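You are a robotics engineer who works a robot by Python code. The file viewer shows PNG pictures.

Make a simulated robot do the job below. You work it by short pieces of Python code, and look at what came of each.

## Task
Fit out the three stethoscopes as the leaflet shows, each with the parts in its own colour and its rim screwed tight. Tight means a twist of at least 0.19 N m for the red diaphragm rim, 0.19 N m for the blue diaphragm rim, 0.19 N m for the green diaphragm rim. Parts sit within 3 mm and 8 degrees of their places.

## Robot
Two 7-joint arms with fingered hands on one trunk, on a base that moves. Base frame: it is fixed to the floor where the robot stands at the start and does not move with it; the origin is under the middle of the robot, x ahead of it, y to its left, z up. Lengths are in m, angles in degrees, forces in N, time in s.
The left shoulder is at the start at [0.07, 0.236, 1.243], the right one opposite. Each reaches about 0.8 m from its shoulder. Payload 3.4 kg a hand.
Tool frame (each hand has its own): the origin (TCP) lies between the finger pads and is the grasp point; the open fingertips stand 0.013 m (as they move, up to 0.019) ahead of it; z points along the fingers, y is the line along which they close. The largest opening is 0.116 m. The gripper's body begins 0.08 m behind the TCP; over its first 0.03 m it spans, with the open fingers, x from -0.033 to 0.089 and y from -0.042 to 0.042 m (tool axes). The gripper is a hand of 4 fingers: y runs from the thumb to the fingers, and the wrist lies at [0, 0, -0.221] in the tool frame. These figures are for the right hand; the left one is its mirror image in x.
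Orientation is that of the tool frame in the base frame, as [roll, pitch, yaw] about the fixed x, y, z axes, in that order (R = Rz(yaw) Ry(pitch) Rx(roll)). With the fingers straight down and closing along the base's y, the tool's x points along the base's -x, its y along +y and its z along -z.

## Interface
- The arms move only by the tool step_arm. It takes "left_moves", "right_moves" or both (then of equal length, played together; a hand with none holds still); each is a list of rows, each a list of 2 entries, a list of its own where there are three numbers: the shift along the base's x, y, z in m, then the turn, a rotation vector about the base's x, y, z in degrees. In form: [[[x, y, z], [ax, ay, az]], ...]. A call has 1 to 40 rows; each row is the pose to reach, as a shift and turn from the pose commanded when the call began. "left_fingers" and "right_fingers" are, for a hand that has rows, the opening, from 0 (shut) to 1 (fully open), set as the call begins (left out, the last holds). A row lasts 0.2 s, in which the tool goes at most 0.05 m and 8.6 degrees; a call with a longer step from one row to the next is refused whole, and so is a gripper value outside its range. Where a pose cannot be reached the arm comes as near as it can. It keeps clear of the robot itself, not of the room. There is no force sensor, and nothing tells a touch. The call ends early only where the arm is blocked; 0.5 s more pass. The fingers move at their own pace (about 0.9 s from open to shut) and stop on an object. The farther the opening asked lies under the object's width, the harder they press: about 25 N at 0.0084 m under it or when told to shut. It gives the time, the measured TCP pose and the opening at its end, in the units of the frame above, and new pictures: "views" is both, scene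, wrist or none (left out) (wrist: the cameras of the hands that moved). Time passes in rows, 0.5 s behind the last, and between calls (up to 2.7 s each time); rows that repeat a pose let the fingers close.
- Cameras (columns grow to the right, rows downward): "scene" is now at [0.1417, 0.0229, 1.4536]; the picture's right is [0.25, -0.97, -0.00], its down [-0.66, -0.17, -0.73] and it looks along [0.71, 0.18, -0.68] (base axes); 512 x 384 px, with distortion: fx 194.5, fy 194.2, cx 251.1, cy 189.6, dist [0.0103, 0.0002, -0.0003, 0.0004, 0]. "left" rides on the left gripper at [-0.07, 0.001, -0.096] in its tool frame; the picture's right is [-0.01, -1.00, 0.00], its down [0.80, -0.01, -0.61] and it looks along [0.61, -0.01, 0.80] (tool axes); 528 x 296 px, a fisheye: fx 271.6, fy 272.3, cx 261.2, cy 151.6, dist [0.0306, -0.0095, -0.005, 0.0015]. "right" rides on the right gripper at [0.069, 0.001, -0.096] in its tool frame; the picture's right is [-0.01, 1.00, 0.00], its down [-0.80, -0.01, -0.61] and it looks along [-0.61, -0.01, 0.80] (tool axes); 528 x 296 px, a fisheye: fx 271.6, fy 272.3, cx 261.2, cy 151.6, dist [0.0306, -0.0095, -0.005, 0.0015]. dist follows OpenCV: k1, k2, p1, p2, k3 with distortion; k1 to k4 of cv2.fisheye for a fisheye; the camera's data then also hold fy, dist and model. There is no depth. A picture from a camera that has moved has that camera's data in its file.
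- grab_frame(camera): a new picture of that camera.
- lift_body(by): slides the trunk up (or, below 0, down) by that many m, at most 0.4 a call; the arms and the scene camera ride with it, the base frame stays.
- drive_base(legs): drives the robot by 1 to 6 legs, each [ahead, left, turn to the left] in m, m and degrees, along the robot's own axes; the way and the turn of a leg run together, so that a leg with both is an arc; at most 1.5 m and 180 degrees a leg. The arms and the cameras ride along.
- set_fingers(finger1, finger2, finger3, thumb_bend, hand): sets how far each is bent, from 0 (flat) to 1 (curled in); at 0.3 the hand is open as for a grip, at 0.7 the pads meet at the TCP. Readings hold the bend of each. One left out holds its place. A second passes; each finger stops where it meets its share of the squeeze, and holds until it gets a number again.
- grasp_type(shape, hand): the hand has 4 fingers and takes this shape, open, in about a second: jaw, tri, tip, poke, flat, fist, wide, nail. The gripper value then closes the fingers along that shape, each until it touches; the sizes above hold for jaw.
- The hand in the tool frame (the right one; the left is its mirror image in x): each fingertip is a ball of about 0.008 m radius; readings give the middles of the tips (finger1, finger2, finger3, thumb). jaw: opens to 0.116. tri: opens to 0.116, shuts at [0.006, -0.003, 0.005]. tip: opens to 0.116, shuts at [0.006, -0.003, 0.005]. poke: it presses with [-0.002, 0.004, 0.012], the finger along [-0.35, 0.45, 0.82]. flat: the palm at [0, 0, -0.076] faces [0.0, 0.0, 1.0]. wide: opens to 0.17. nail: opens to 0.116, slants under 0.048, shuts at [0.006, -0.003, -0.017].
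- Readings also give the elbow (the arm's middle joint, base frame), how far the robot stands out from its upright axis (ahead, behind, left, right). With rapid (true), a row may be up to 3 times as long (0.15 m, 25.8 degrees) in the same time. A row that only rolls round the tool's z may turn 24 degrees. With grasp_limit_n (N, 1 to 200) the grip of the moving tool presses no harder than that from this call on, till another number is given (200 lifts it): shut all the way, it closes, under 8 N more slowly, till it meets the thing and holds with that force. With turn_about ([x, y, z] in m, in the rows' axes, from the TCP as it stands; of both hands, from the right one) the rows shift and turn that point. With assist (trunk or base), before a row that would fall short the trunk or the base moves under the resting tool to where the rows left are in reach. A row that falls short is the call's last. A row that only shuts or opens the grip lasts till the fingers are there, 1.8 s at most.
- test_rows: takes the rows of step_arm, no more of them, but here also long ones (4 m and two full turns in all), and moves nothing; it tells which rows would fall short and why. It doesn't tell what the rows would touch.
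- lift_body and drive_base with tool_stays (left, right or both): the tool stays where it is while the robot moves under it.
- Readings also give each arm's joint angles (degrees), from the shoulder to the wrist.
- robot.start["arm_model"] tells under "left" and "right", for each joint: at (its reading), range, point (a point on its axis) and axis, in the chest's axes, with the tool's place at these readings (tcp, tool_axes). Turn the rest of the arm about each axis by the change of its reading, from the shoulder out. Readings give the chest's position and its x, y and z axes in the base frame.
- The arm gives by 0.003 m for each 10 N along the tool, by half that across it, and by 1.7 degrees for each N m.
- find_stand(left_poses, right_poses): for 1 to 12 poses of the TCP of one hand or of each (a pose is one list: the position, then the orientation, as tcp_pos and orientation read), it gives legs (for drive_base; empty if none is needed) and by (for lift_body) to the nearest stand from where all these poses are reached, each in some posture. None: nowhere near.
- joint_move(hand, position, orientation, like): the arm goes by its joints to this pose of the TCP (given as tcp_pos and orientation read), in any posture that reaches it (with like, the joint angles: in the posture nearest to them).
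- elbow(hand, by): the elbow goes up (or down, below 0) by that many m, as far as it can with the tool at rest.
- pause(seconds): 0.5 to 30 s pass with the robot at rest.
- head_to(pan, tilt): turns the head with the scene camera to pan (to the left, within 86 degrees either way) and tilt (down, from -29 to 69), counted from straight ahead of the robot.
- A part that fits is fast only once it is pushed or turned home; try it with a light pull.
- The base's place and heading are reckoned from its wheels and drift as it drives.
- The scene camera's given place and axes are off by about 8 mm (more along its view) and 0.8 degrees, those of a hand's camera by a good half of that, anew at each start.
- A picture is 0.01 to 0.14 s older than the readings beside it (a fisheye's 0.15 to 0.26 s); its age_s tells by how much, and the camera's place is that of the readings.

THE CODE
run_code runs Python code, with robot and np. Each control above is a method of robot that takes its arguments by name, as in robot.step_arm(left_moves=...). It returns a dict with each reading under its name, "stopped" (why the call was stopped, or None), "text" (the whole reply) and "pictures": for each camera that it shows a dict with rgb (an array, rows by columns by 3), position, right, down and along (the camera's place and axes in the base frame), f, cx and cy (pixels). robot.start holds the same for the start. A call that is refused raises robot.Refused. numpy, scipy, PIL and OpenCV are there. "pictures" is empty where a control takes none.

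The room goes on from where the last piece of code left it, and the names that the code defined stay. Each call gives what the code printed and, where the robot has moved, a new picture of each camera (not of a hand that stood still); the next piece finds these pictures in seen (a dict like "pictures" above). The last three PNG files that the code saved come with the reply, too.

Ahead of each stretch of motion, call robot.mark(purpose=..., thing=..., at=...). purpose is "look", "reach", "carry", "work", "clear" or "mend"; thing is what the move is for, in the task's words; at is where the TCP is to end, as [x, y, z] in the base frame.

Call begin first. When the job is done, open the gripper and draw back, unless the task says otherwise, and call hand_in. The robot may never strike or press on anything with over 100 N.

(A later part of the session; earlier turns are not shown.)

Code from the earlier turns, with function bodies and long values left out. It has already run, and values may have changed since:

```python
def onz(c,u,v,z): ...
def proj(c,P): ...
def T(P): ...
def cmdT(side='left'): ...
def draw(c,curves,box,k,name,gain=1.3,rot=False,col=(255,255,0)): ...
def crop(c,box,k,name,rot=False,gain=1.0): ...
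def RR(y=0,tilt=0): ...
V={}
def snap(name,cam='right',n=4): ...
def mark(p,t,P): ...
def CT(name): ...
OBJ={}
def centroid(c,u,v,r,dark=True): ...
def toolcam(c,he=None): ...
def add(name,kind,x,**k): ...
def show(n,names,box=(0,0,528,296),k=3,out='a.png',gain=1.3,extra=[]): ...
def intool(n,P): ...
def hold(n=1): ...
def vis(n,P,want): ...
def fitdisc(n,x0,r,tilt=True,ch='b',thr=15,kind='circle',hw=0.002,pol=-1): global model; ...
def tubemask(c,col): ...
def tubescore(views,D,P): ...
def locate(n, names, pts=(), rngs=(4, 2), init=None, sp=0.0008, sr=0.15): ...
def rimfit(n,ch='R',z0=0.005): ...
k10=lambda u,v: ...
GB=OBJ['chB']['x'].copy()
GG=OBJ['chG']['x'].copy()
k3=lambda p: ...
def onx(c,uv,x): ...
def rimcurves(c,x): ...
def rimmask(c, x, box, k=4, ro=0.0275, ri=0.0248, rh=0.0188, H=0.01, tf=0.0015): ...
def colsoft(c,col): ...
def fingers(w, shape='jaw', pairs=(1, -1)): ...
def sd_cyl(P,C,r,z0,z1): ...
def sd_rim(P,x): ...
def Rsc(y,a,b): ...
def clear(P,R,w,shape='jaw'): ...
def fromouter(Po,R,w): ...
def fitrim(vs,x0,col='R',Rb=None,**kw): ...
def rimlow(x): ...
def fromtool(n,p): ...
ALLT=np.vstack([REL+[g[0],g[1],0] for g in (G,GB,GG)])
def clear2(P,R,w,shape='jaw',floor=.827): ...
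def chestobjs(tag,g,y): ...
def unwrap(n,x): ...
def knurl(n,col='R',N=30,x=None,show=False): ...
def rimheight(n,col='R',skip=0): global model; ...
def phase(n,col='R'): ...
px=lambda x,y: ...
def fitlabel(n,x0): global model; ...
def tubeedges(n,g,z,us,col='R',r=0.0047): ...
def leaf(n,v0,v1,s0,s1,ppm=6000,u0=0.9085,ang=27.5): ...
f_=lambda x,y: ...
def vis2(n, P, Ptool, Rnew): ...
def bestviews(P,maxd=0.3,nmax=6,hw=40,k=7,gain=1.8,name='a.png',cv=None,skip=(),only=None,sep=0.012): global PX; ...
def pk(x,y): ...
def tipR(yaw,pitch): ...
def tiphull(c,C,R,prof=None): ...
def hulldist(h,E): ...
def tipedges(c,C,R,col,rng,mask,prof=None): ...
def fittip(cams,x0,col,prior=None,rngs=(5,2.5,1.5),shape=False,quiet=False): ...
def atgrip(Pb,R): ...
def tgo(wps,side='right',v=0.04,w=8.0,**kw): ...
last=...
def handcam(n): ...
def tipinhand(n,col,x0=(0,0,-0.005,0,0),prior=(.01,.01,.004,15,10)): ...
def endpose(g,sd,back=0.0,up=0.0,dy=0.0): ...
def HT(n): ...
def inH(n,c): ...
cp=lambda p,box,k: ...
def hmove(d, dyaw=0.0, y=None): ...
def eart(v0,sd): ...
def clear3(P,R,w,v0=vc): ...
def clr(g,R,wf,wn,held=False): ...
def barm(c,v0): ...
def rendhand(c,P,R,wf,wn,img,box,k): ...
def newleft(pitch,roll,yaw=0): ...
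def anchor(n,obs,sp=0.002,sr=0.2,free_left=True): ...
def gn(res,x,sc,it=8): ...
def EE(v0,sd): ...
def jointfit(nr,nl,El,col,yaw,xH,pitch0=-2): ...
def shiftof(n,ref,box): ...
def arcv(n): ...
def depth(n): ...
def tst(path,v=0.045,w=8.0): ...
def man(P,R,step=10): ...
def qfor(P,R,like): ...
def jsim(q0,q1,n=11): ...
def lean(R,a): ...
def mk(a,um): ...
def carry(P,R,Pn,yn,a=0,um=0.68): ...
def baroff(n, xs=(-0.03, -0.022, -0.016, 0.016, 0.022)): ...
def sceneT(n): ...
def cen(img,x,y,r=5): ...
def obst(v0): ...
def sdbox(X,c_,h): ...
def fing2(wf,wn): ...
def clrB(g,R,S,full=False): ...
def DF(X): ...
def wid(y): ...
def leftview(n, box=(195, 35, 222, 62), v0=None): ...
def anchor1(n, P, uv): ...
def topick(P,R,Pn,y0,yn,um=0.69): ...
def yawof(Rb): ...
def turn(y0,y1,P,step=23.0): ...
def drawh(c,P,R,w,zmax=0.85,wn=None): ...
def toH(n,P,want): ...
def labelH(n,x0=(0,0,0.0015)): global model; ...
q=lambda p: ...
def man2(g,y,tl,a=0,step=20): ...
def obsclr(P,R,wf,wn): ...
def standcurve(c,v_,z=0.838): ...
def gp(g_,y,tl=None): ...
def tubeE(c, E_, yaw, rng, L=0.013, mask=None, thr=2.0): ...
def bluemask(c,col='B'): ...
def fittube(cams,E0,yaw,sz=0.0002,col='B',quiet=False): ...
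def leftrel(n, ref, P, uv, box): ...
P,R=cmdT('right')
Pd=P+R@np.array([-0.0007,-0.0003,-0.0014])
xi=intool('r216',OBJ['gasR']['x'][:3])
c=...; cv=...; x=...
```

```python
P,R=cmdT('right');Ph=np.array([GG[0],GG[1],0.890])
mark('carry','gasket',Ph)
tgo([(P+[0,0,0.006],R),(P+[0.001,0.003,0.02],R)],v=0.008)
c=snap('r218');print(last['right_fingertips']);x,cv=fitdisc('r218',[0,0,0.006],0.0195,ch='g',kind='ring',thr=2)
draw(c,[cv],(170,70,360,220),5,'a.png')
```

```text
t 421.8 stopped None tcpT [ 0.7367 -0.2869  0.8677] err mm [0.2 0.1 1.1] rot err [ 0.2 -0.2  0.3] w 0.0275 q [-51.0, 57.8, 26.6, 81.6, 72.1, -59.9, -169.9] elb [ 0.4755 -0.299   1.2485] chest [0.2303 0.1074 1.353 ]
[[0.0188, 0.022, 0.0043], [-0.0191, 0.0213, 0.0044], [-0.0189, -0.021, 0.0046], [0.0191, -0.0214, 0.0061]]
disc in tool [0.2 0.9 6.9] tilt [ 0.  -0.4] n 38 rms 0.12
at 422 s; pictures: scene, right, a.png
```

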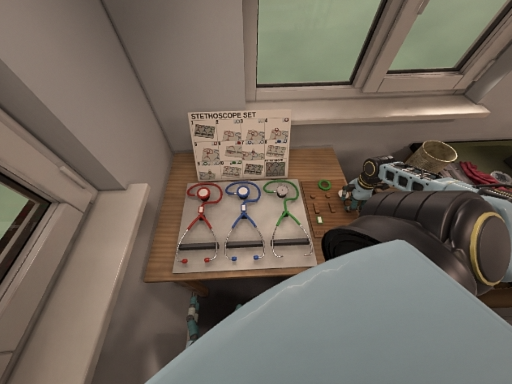

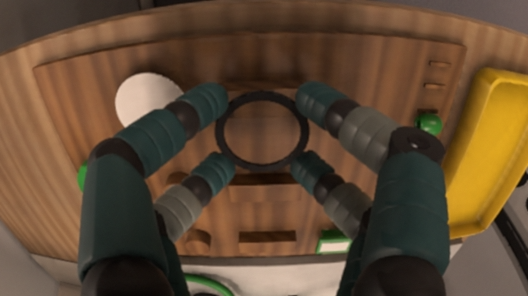

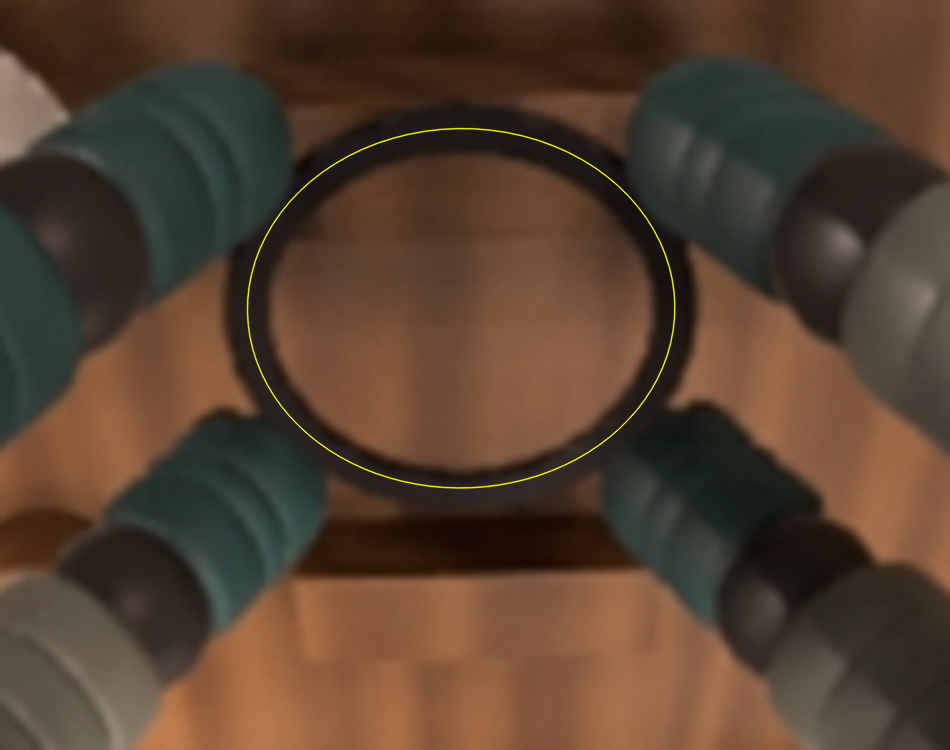

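```python
Rg=RR(-90);print(clear2([GG[0],GG[1],0.8792],Rg,0.037),ALLT.shape,ALLT[:,1].min())
path=[(np.array([0.746,-0.255,0.888]),Rg),(np.array([0.772,-0.16,0.904]),Rg),(np.array([0.803,-0.06,0.904]),Rg),(Ph+[-0.002,-0.008,0.007],Rg),(Ph,Rg)]
mark('carry','gasket',Ph)
tgo(path,v=0.04,ease=1)
c=snap('r219');print(last['right_fingertips']);xg,cv=fitdisc('r219',[0,0,0.006],0.0195,ch='g',kind='ring',thr=2)
y=-90
add('G90base','circle',[GG[0],GG[1],0.8303,0.0197],ch='g',pol=1,thr=3,arc=(y-40,y+40));add('G90wall','circle',[GG[0],GG[1],0.8598,0.0241],ch='g',pol=-1,thr=3,arc=(y-28,y+28))
show('r219',['G90base','G90wall','chG'],(150,20,380,220),5,'a.png',1.2,extra=[cv])
```

```text
{'tube': (11.1, (1, 1)), 'chest': (2.0, (1, 1)), 'plate': (36.2, (1, 1))} (1500, 3) -0.08924257350027792
t 424.1 stopped None tcpT [ 0.8135 -0.0237  0.89  ] err mm [-0.4  0.   0. ] rot err [-0.2 -0.   0.3] w 0.0274 q [8.2, 54.1, -21.4, 85.6, 54.5, -78.3, -138.0] elb [ 0.5787 -0.2031  1.1907] chest [0.2314 0.1069 1.3535]
[[0.0188, 0.022, 0.0043], [-0.0196, 0.0219, 0.0033], [-0.0189, -0.021, 0.0046], [0.0192, -0.02, 0.0049]]
disc in tool [0.3 0.9 7.5] tilt [-0.3 -0.9] n 42 rms 0.15
at 424 s; pictures: scene, right, a.png
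```

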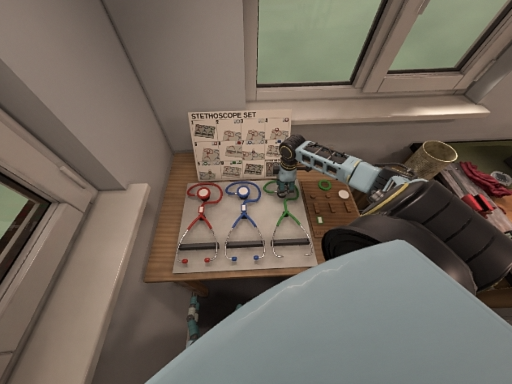

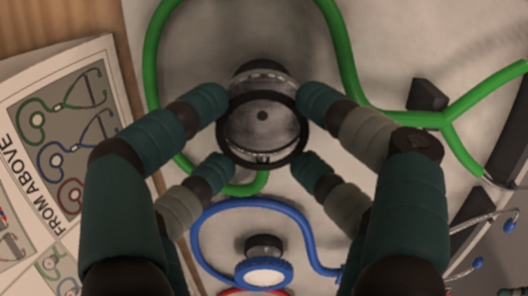

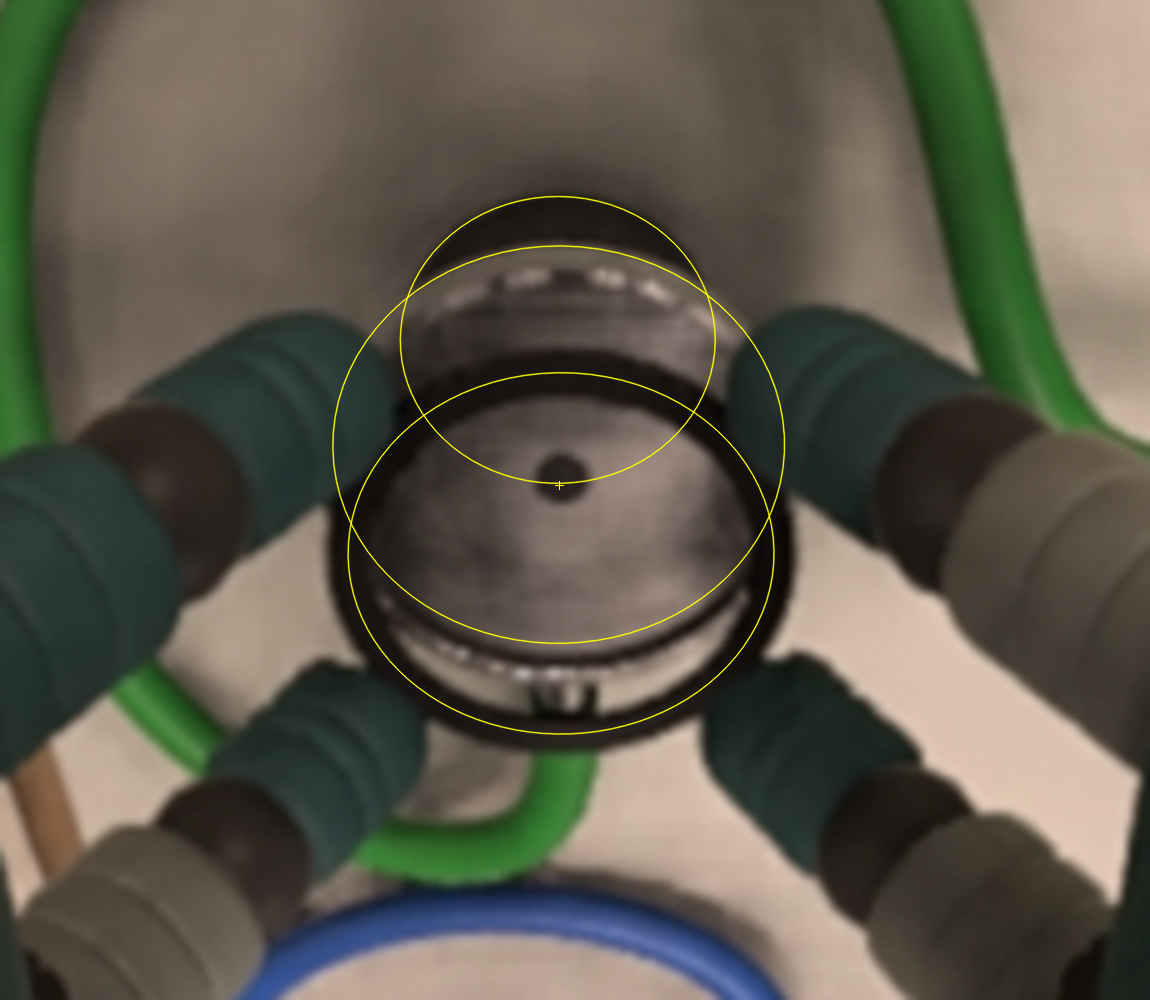

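```python
uvh=centroid(V['r219'],150+561/5,20+478/5,6.5);locate('r219',['G90base','G90wall'],pts=[('chG',uvh)]);print(uvh,intool('r219',GG))
Pd=vis('r219',GG,(0.0002,0.0007,0.0142));P,R=cmdT('right')
mark('carry','gasket',Pd)
tgo([(Pd,R)],v=0.007,ease=1)
c=snap('r220');print(last['right_fingertips']);xg,cv=fitdisc('r220',[0,0,0.006],0.0195,ch='g',kind='ring',thr=2)
u0=proj(CT('r220'),GG)[0];uvh=centroid(V['r220'],*u0,7);locate('r220',['G90base','G90wall'],pts=[('chG',uvh)]);print(u0,uvh,intool('r220',GG))
show('r220',['G90base','G90wall','chG'],(170,40,360,200),6,'a.png',1.3,extra=[cv])
```

```text
r219 dv [ 0.2 -0.1  0.9] [ 0.06 -0.02 -0.01] {'G90base': 24, 'G90wall': 24}
(np.float64(261.67588425993137), np.float64(115.19594038805826)) [-0.0014  0.001   0.0266]
t 425.0 stopped None tcpT [ 0.8143 -0.0219  0.879 ] err mm [0.6 0.3 1.4] rot err [-0.1 -0.2  0.1] w 0.0278 q [9.0, 52.6, -22.5, 83.5, 53.4, -77.1, -138.5] elb [ 0.5779 -0.1956  1.1861] chest [0.2306 0.108  1.3539]
[[0.019, 0.0217, 0.004], [-0.0196, 0.0219, 0.0033], [-0.0188, -0.0217, 0.0042], [0.0192, -0.02, 0.0049]]
disc in tool [1.  0.5 6.9] tilt [-1.   1.4] n 38 rms 0.17
r220 dv [ 0.7 -1.5  0.7] [ 0.07 -0.08 -0.03] {'G90base': 24, 'G90wall': 24}
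[260.2219 120.9024] (np.float64(262.07136173925846), np.float64(121.95489954899551)) [0.0015 0.0011 0.015 ]
at 425 s; pictures: scene, right, a.png
```

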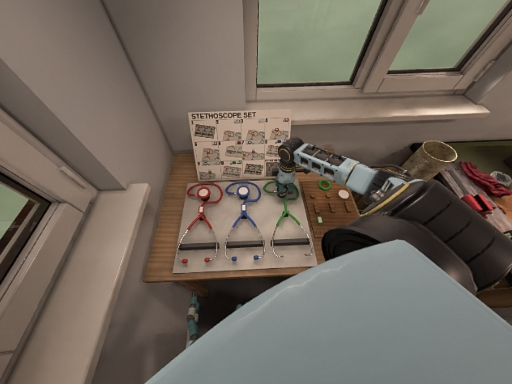

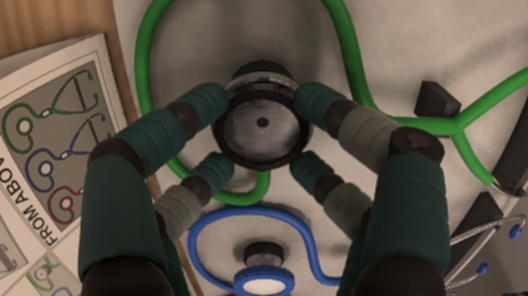

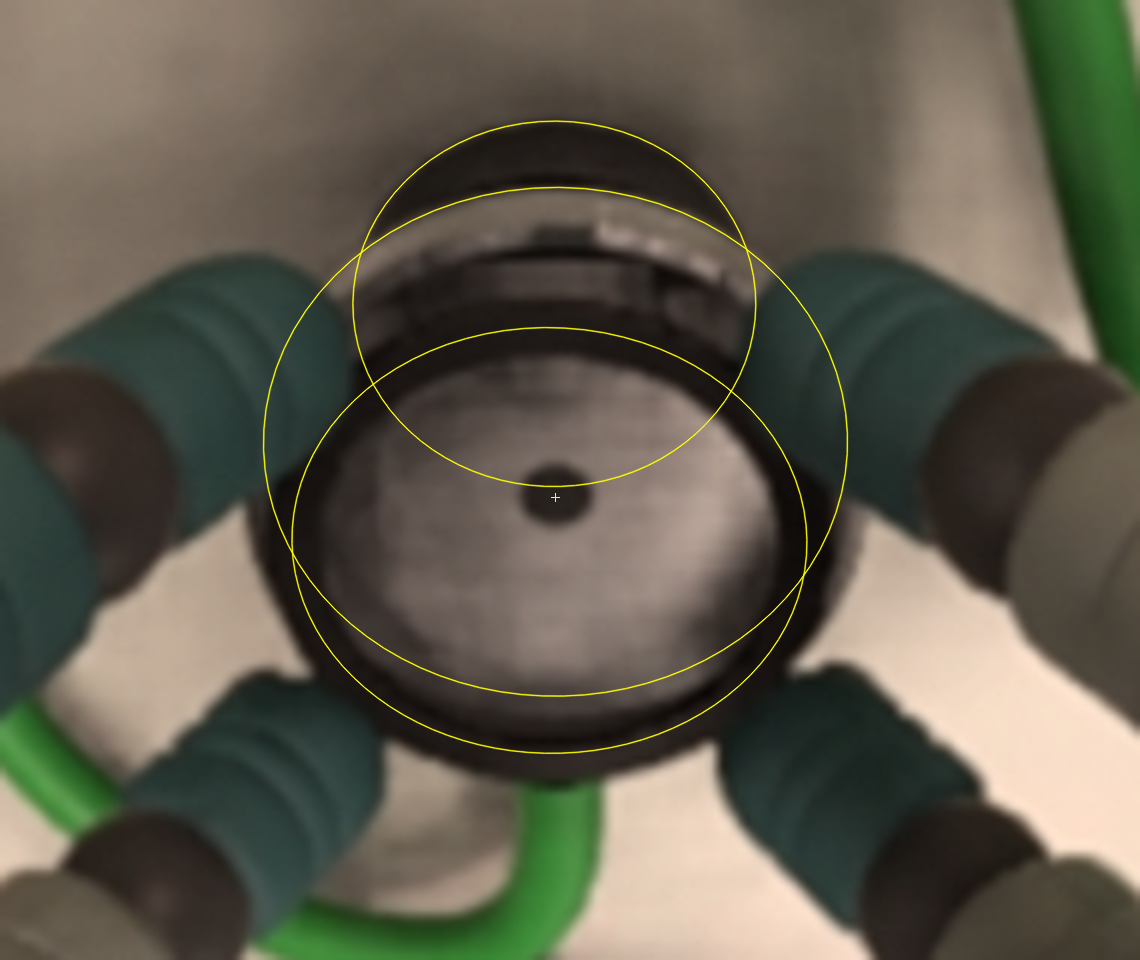

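```python
P,R=cmdT('right');Pd=P+R@np.array([0.0009,0.0003,0.0005])
tgo([(Pd,R)])
c=snap('r221');print(last['right_fingertips']);xg,cv=fitdisc('r221',[0,0,0.006],0.0195,ch='g',kind='ring',thr=2)
u0=proj(CT('r221'),GG)[0];uvh=centroid(V['r221'],*u0,7);locate('r221',['G90base','G90wall'],pts=[('chG',uvh)]);print(uvh,intool('r221',GG))
crop(V['r221'],(190,50,340,190),6,'a.png',gain=1.5)
crop(V['r142'],(190,50,340,190),6,'b.png',gain=1.5);print(intool('r142',GB))
```

```text
t 425.5 stopped None tcpT [ 0.8142 -0.0222  0.8788] err mm [0.9 0.9 1.7] rot err [-0.1 -0.2  0.1] w 0.0282 q [8.9, 52.7, -22.4, 83.5, 53.4, -77.0, -138.5] elb [ 0.5785 -0.1952  1.1857] chest [0.2306 0.1082 1.3539]
[[0.019, 0.0217, 0.004], [-0.0196, 0.0219, 0.0033], [-0.0188, -0.0207, 0.0032], [0.0192, -0.02, 0.0049]]
disc in tool [1.  0.5 6.8] tilt [-0.9  1.1] n 35 rms 0.1
r221 dv [ 0.5 -1.4  0.6] [ 0.06 -0.06 -0.02] {'G90base': 24, 'G90wall': 24}
(np.float64(261.43945835208297), np.float64(122.72695568765837)) [0.0012 0.0008 0.0148]
[-0.0002 -0.0002  0.0148]
at 426 s; pictures: scene, a.png, b.png
```

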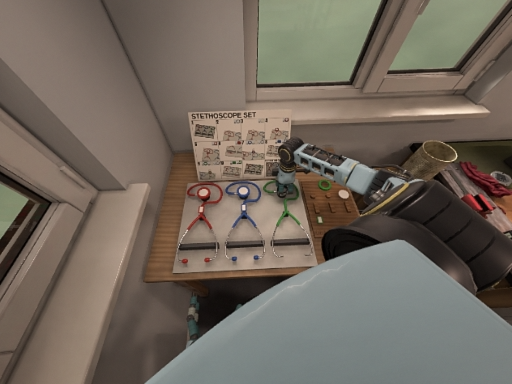

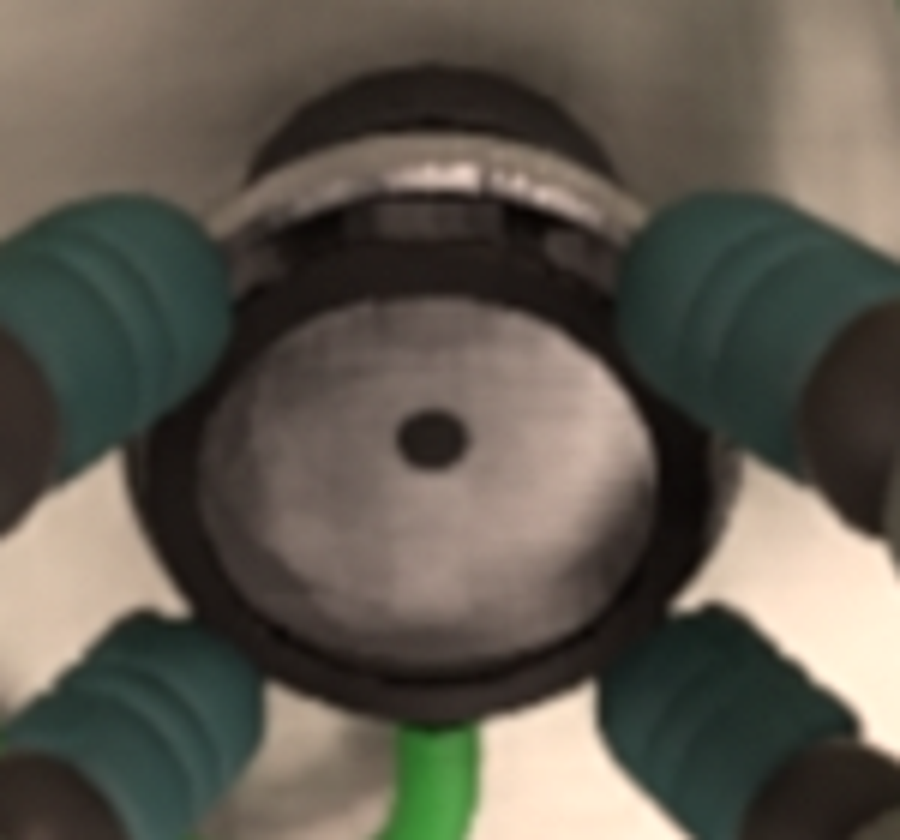

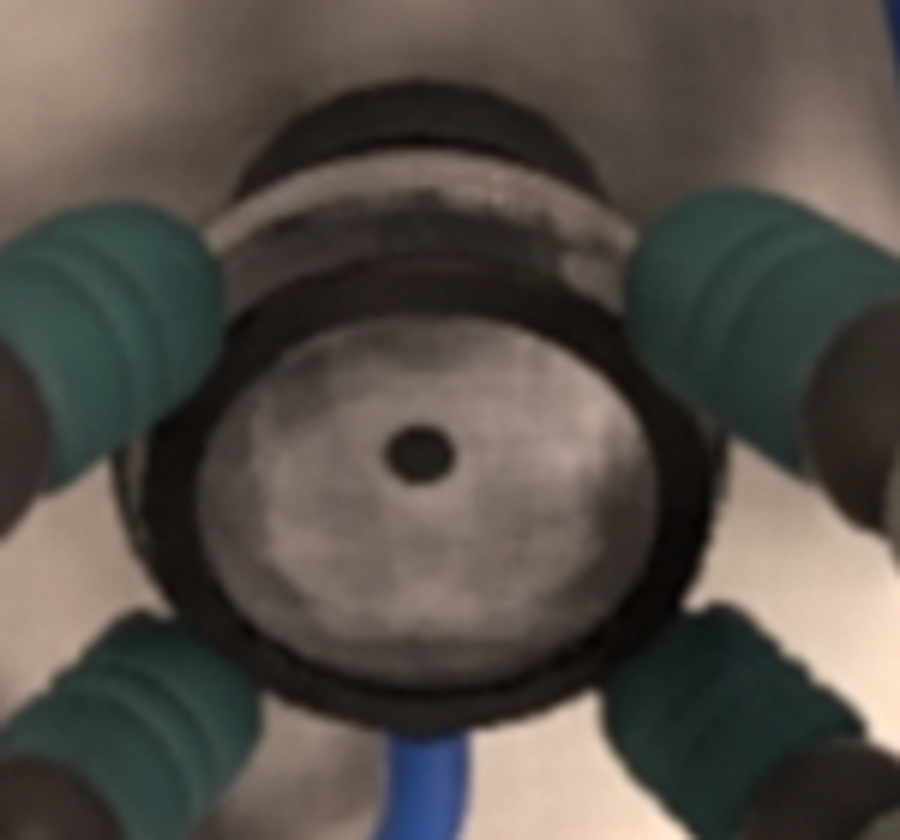

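```python
P,R=cmdT('right')
mark('clear','gasket',P+[0,0,0.014])
tgo([(P,R),(P,R),(P+[0,0,0.004],R),(P+[0,0,0.014],R)],f=0.040/0.116,grasp_limit_n=10)
c=snap('r222');u0=proj(CT('r222'),GG)[0];uvh=centroid(V['r222'],*u0,7);locate('r222',['G90base','G90wall'],pts=[('chG',uvh)]);print(uvh,intool('r222',GG))
xg,cv=fitdisc('r222',intool('r222',GG+[0,0,0.001]),0.0195,ch='g',kind='ring',thr=2)
crop(V['r222'],(190,40,340,180),6,'a.png',gain=1.5)
```

```text
t 427.4 stopped None tcpT [ 0.813  -0.0217  0.8918] err mm [-0.4  1.3  0.7] rot err [-0.1 -0.2  0.2] w 0.04 q [8.1, 54.3, -21.5, 86.0, 54.5, -78.2, -137.6] elb [ 0.5791 -0.2048  1.1918] chest [0.2317 0.1077 1.3537]
r222 dv [-0.4 -0.1  0.1] [ 0.05 -0.02  0.02] {'G90base': 24, 'G90wall': 24}
(np.float64(260.66575099214623), np.float64(112.92016351046966)) [-0.      0.0005  0.0269]
disc in tool [ 0.3  0.2 21.9] tilt [-0.3 -4.6] n 48 rms 0.17
at 427 s; pictures: scene, right, a.png
```

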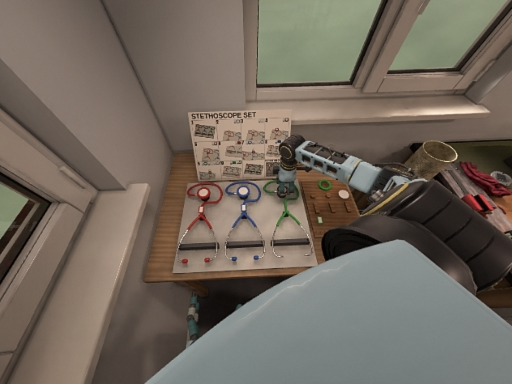

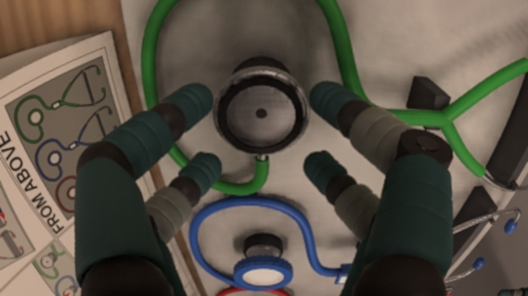

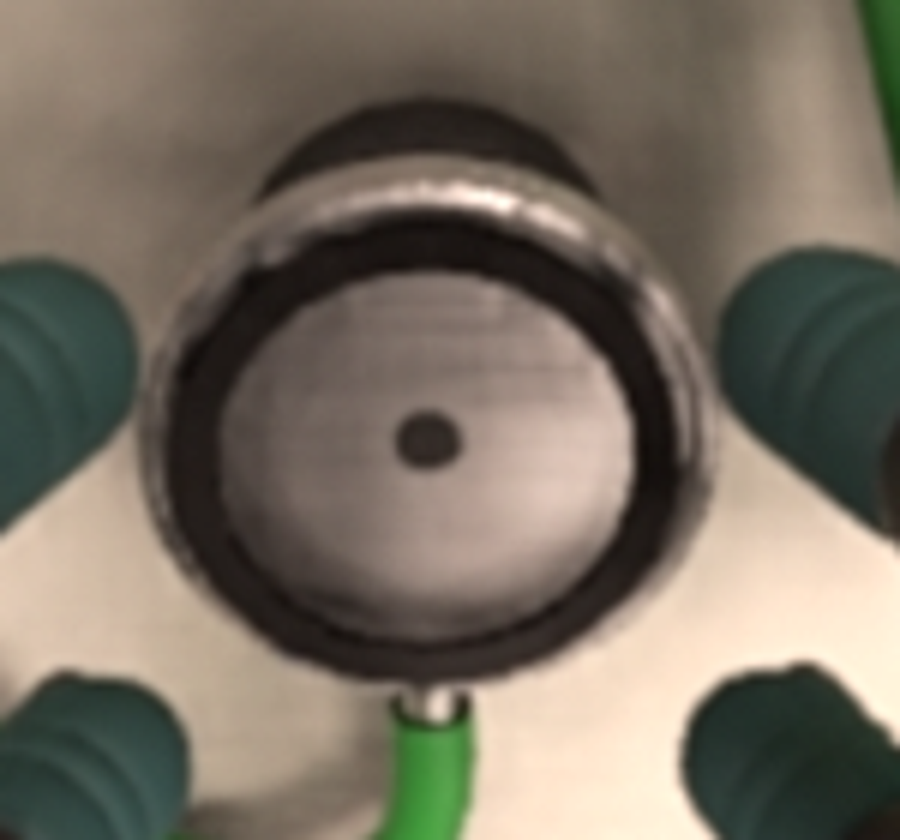

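```python
for n in ['r143','r149','r150']:
    try:
        print(n,np.round(T(V[n]['cmd'][0]),4),round(yawof(V[n]['cmd'][1])),intool(n,GB));fitdisc(n,intool(n,GB+[0,0,0.001]),0.0195,ch='g',kind='ring',thr=2)
    except Exception as e: print(e)
crop(V['r143'],(190,45,340,185),6,'a.png',gain=1.6)
c=CT('r222');t=np.linspace(0,2*np.pi,90)
def circ3(C,r,z): return np.stack([C[0]+r*np.cos(t),C[1]+r*np.sin(t),z+0*t],1)
draw(c,[proj(c,circ3(GG,0.0224,0.868)),proj(c,circ3(GG,0.0238,0.868))],(200,55,325,170),8,'b.png',1.8)
crop(V['r222'],(200,55,325,170),8,'c.png',gain=2.2)
```

```text
r143 [0.8138 0.1449 0.877 ] -90 [-0.     -0.0001  0.0133]
disc in tool [ 0.3  0.5 11. ] tilt [-0.8 -1.3] n 45 rms 0.23
r149 [0.8143 0.1443 0.887 ] -180 [-0.      0.0008  0.0223]
disc in tool [ 24.1   7.4 -22.3] tilt [ 48.3 -32.6] n 13 rms 0.21
r150 [0.8141 0.1446 0.8785] -180 [-0.0001  0.0014  0.0156]
disc in tool [13.9  4.9 -3.4] tilt [-12.3  26.4] n 12 rms 0.17
at 427 s; pictures: a.png, b.png, c.png
```

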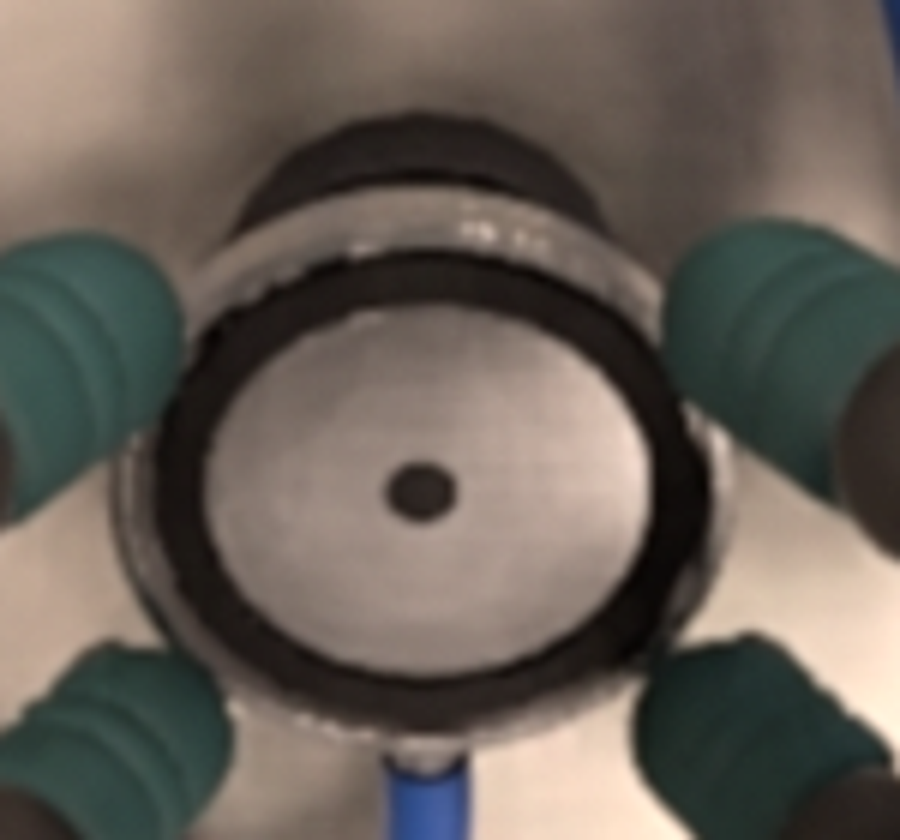

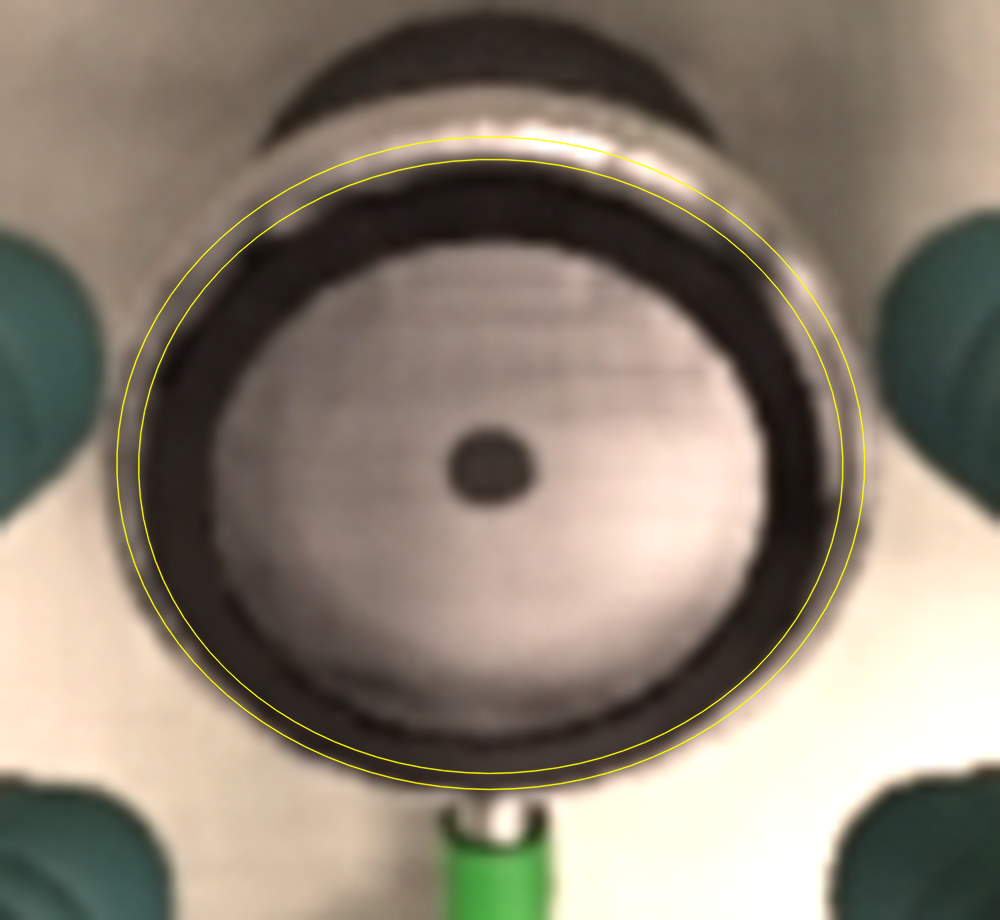

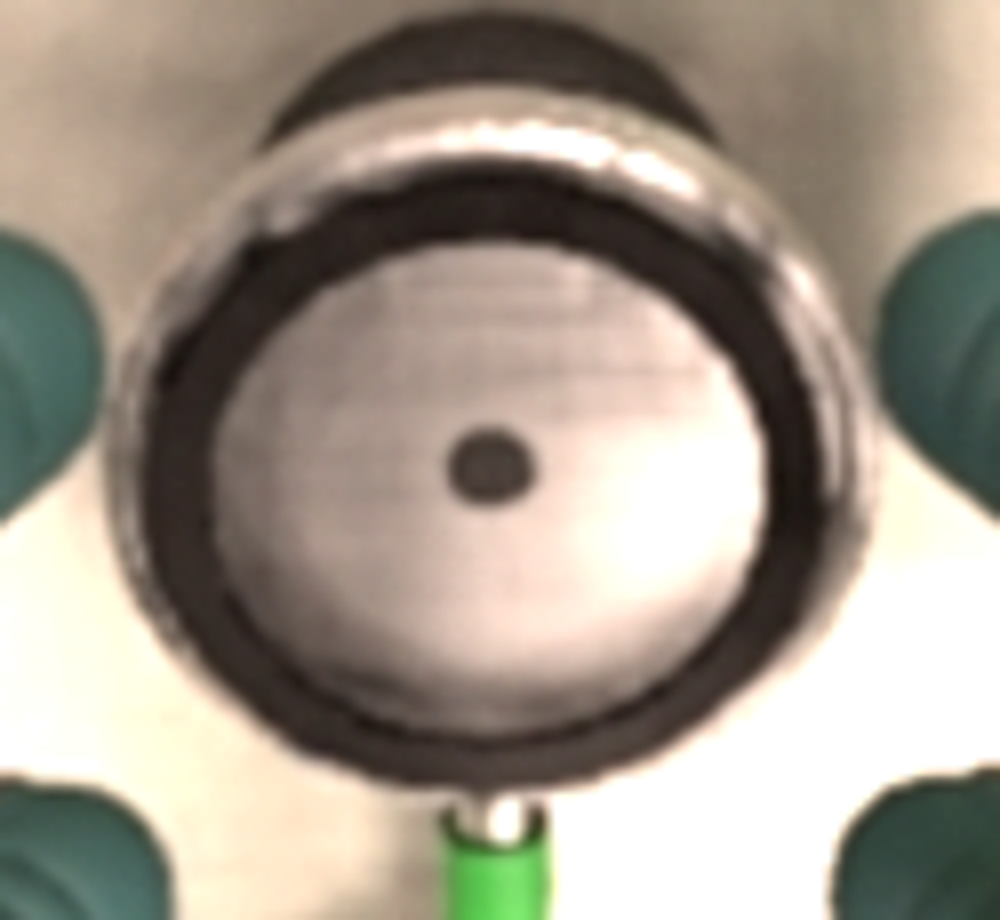

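```python
P,R=cmdT('right');Pd=vis('r222',GG,(0.0055,0.0003,0.0187))
mark('mend','gasket',Pd)
tgo([(P+(Pd-P)*[1,0.7,0.1],R),(P+(Pd-P)*[1,1,0.5],R),(Pd,R)],f=0.008/0.116,grasp_limit_n=10,ease=1)
c=snap('r223');print(last['right_fingertips'])
u0=proj(CT('r223'),GG)[0];uvh=centroid(V['r223'],*u0,7);locate('r223',['G90base','G90wall'],pts=[('chG',uvh)]);print(u0,uvh,intool('r223',GG))
show('r223',['chG'],(190,40,340,190),6,'a.png',1.6)
```

```text
t 428.8 stopped None tcpT [ 0.813  -0.0164  0.8832] err mm [-0.1  1.2  0.2] rot err [-0.1 -0.1  0.2] w 0.0069 q [9.4, 52.7, -22.7, 84.3, 53.4, -77.8, -137.8] elb [ 0.5797 -0.1954  1.1875] chest [0.2318 0.1078 1.3537]
[[0.019, 0.0083, 0.0026], [-0.0194, 0.0096, 0.0031], [-0.0191, -0.0083, 0.003], [0.0188, -0.0096, 0.0047]]
r223 dv [ 0.6 -0.6  1.1] [ 0.06 -0.03 -0.02] {'G90base': 24, 'G90wall': 24}
[260.1551 109.4862] (np.float64(261.7382529891097), np.float64(108.72416419160764)) [0.0059 0.0009 0.02  ]
at 429 s; pictures: scene, right, a.png
```

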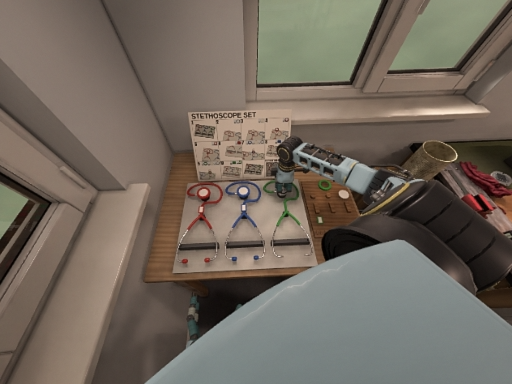

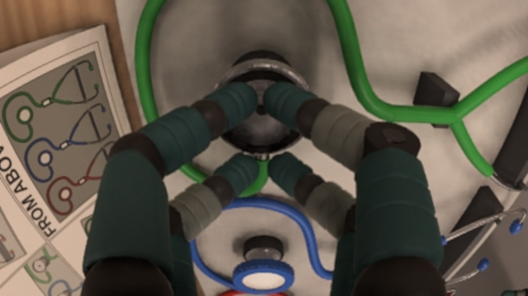

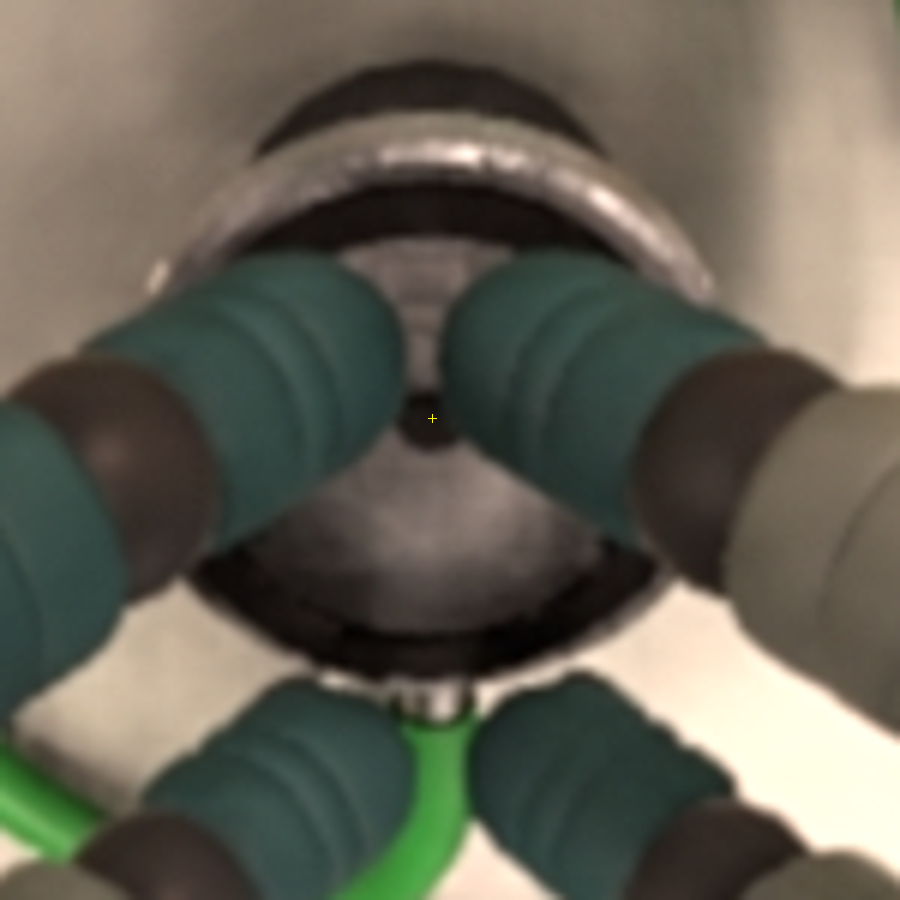

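```python
tc=toolcam(V['r223'])
for uv_ in [(190+305/6-.5,40+680/6-.5),(190+580/6-.5,40+673/6-.5)]:
    print([np.round(onz(tc,*uv_,z_)*1e3,1).tolist() for z_ in (0.012,0.0138,0.0155)])
crop(V['r223'],(215,125,310,190),11,'a.png',gain=2.2)
locate('r223',['G90base','G90wall']);print(intool('r223',GG))
```

```text
[[-14.2, -10.1, 12.0], [-15.6, -10.3, 13.8], [-16.9, -10.4, 15.5]]
[[-13.9, 12.9, 12.0], [-15.3, 13.1, 13.8], [-16.6, 13.3, 15.5]]
r223 dv [ 0.4 -0.2 -0.2] [ 0.03 -0.05 -0.02] {'G90base': 24, 'G90wall': 24}
[0.0063 0.0009 0.0187]
at 429 s; pictures: a.png
```

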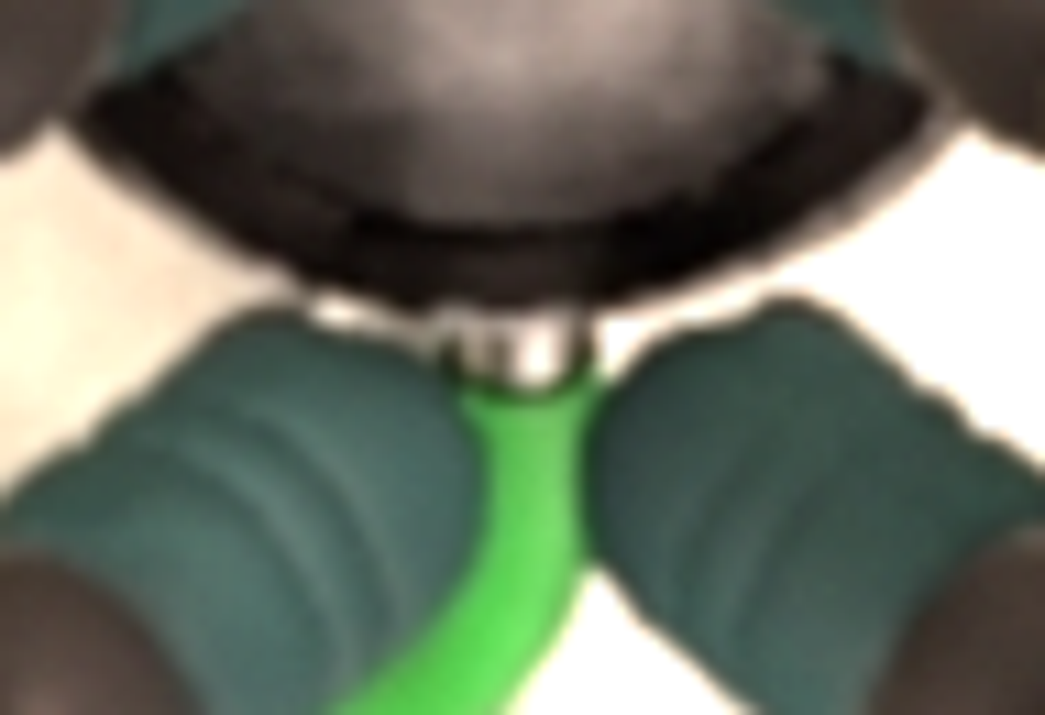

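```python
P,R=cmdT('right');P1=P+R@np.array([0.0016,0,0.0019]);P2=P+R@np.array([0.0056,0,0.0019])
mark('mend','gasket',P2)
tgo([(P1,R),(P2,R)],v=0.002)
c=snap('r224');print(last['right_fingertips']);locate('r224',['G90base','G90wall']);print(intool('r224',GG))
crop(V['r224'],(190,50,340,200),6,'a.png',gain=2.0)
```

```text
t 429.9 stopped None tcpT [ 0.8141 -0.0184  0.8822] err mm [1.  4.7 1.1] rot err [ 0.3 -0.2  0.3] w 0.0087 q [8.6, 53.1, -22.2, 84.4, 54.0, -77.0, -138.3] elb [ 0.5802 -0.1966  1.1857] chest [0.2307 0.1114 1.355 ]
[[0.0192, 0.0116, 0.0034], [-0.0191, 0.0111, 0.0044], [-0.0197, -0.0142, 0.0053], [0.0187, -0.0118, 0.0035]]
r224 dv [ 0.4  0.  -0.2] [ 0.07 -0.04 -0.02] {'G90base': 24, 'G90wall': 24}
[0.0048 0.0008 0.0186]
at 430 s; pictures: scene, a.png
```

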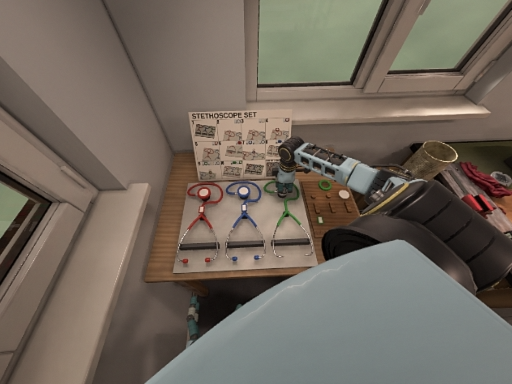

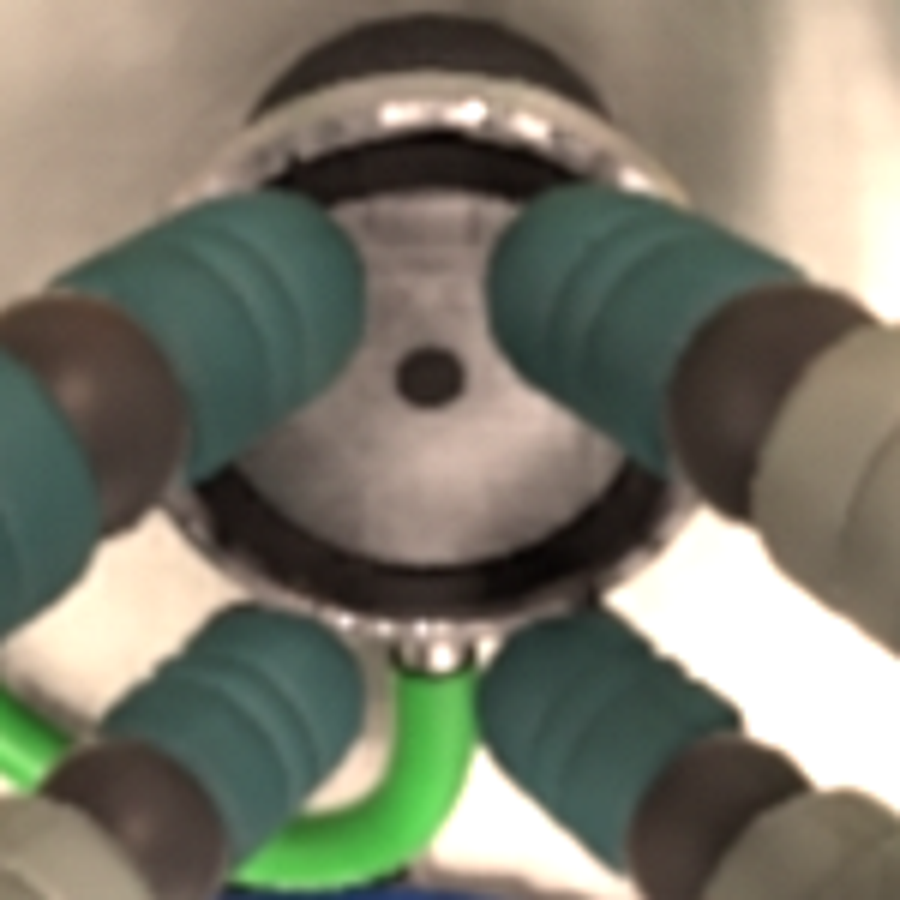

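```python
P,R=cmdT('right');P1=P+R@np.array([-0.0045,0,-0.003]);P2=np.array([GG[0],GG[1],0.897])
mark('clear','gasket',P2)
tgo([(P1,R),(P2,R)],v=0.012,f=0.040/0.116,grasp_limit_n=10,quiet=True)
c=snap('r225');u0=proj(CT('r225'),GG)[0];uvh=centroid(V['r225'],*u0,7);locate('r225',['G90base','G90wall'],pts=[('chG',uvh)]);print(intool('r225',GG))
xg,cv=fitdisc('r225',intool('r225',GG+[0,0,0.001]),0.0195,ch='g',kind='ring',thr=2)
crop(V['r225'],(190,35,340,175),6,'a.png',gain=1.6)
Pg=np.array([0.796,-0.2913,0.866])
path=[(np.array([0.81,-0.06,0.908]),RR(-103)),(np.array([0.80,-0.17,0.905]),RR(-140)),(np.array([0.797,-0.26,0.89]),RR(-171)),(Pg+[0,0.005,0.006],RR(-179)),(Pg,RR(-180))]
print(tst(path))
for n in ['r144','r145','r146','r147','r148','r149','r150','r151','r152']:
    print(n,np.round(T(V[n]['cmd'][0]),4),round(yawof(V[n]['cmd'][1])),end=' ')
    try: fitdisc(n,[0,0,{'r144':.026}.get(n,.006)],0.022,ch='b',thr=8)
    except Exception as e: print(e)
```

```text
r225 dv [ 1.1 -1.1 -0.2] [ 0.01 -0.12 -0.05] {'G90base': 24, 'G90wall': 24}
[-0.      0.0008  0.0319]
disc in tool [ 0.7  0.7 28.2] tilt [-0.7 -1.7] n 42 rms 0.18
(13, 'every row is in reach')
r144 [ 0.796  -0.2255  0.864 ] -180 disc in tool [-0.4  1.5 25.1] tilt [-0.5 -0.8] n 48 rms 0.1
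r145 [ 0.7964 -0.2245  0.8454] -180 disc in tool [ 0.7 -0.7  7.7] tilt [-0.1 -1. ] n 48 rms 0.1
r146 [ 0.7958 -0.2256  0.8435] -180 disc in tool [-0.3  0.8  5.5] tilt [-0.  -1.2] n 48 rms 0.09
r147 [ 0.7958 -0.2256  0.8435] -180 disc in tool [-0.5  0.6  4.9] tilt [-0.4 -1.4] n 43 rms 0.15
r148 [ 0.7958 -0.2236  0.8635] -180 disc in tool [-0.4  0.7  4.8] tilt [ 0.5 -2.2] n 38 rms 0.12
r149 [0.8143 0.1443 0.887 ] -180 disc in tool [0.1 0.4 3.8] tilt [ 1.3 -2.2] n 30 rms 0.12
r150 [0.8141 0.1446 0.8785] -180 disc in tool [-0.5  0.3  4.6] tilt [ 2.2 -3. ] n 33 rms 0.17
r151 [0.8137 0.1456 0.8768] -180 disc in tool [-0.3  0.3  4.2] tilt [ 1.6 -3. ] n 31 rms 0.15
r152 [0.8137 0.1456 0.8768] -180 disc in tool [-0.4 -0.2 10.4] tilt [0.1 0.3] n 35 rms 0.11
at 431 s; pictures: scene, right, a.png
```

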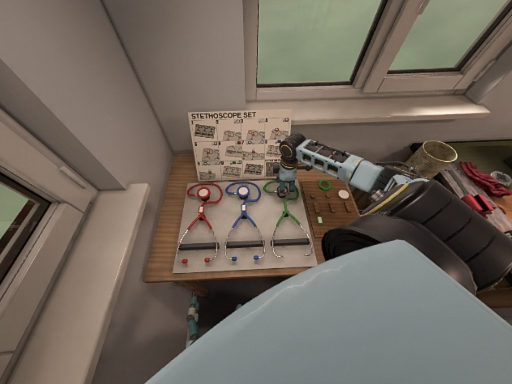

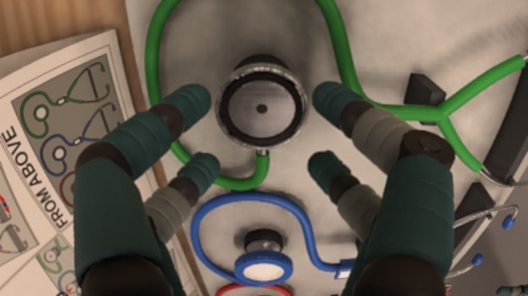

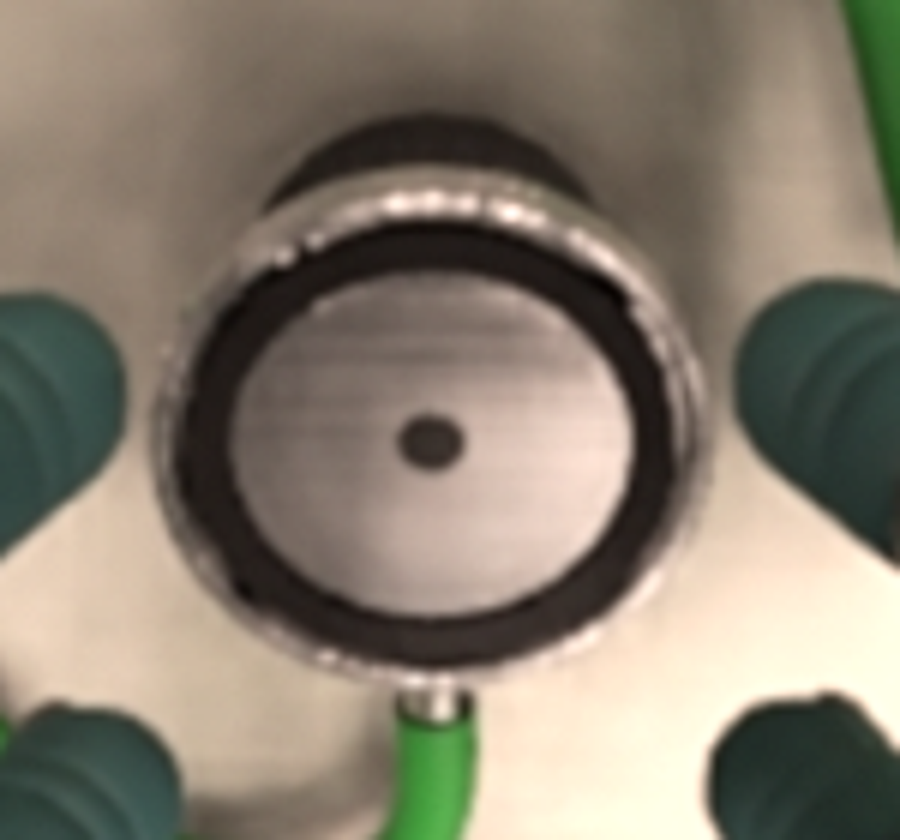

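```python
Pg=np.array([0.796,-0.2913,0.864]);path[-1]=(Pg,RR(-180))
mark('reach','diaphragm',Pg)
tgo(path,v=0.045,ease=1)
c=snap('r226');xd,cv=fitdisc('r226',[0,0,0.025],0.022,ch='b',thr=8)
draw(c,[cv],(150,30,380,220),4,'a.png',1.1)
```

```text
t 434.2 stopped None tcpT [ 0.7955 -0.2899  0.8637] err mm [-0.5  1.4 -0.3] rot err [0.1 0.  0.1] w 0.0405 q [-24.9, 57.8, 15.5, 64.0, 67.8, -66.9, -89.6] elb [ 0.5203 -0.2654  1.2144] chest [0.2311 0.1077 1.3529]
disc in tool [ 0.   0.3 25.4] tilt [-0.4 -0.5] n 48 rms 0.1
at 434 s; pictures: scene, right, a.png
```

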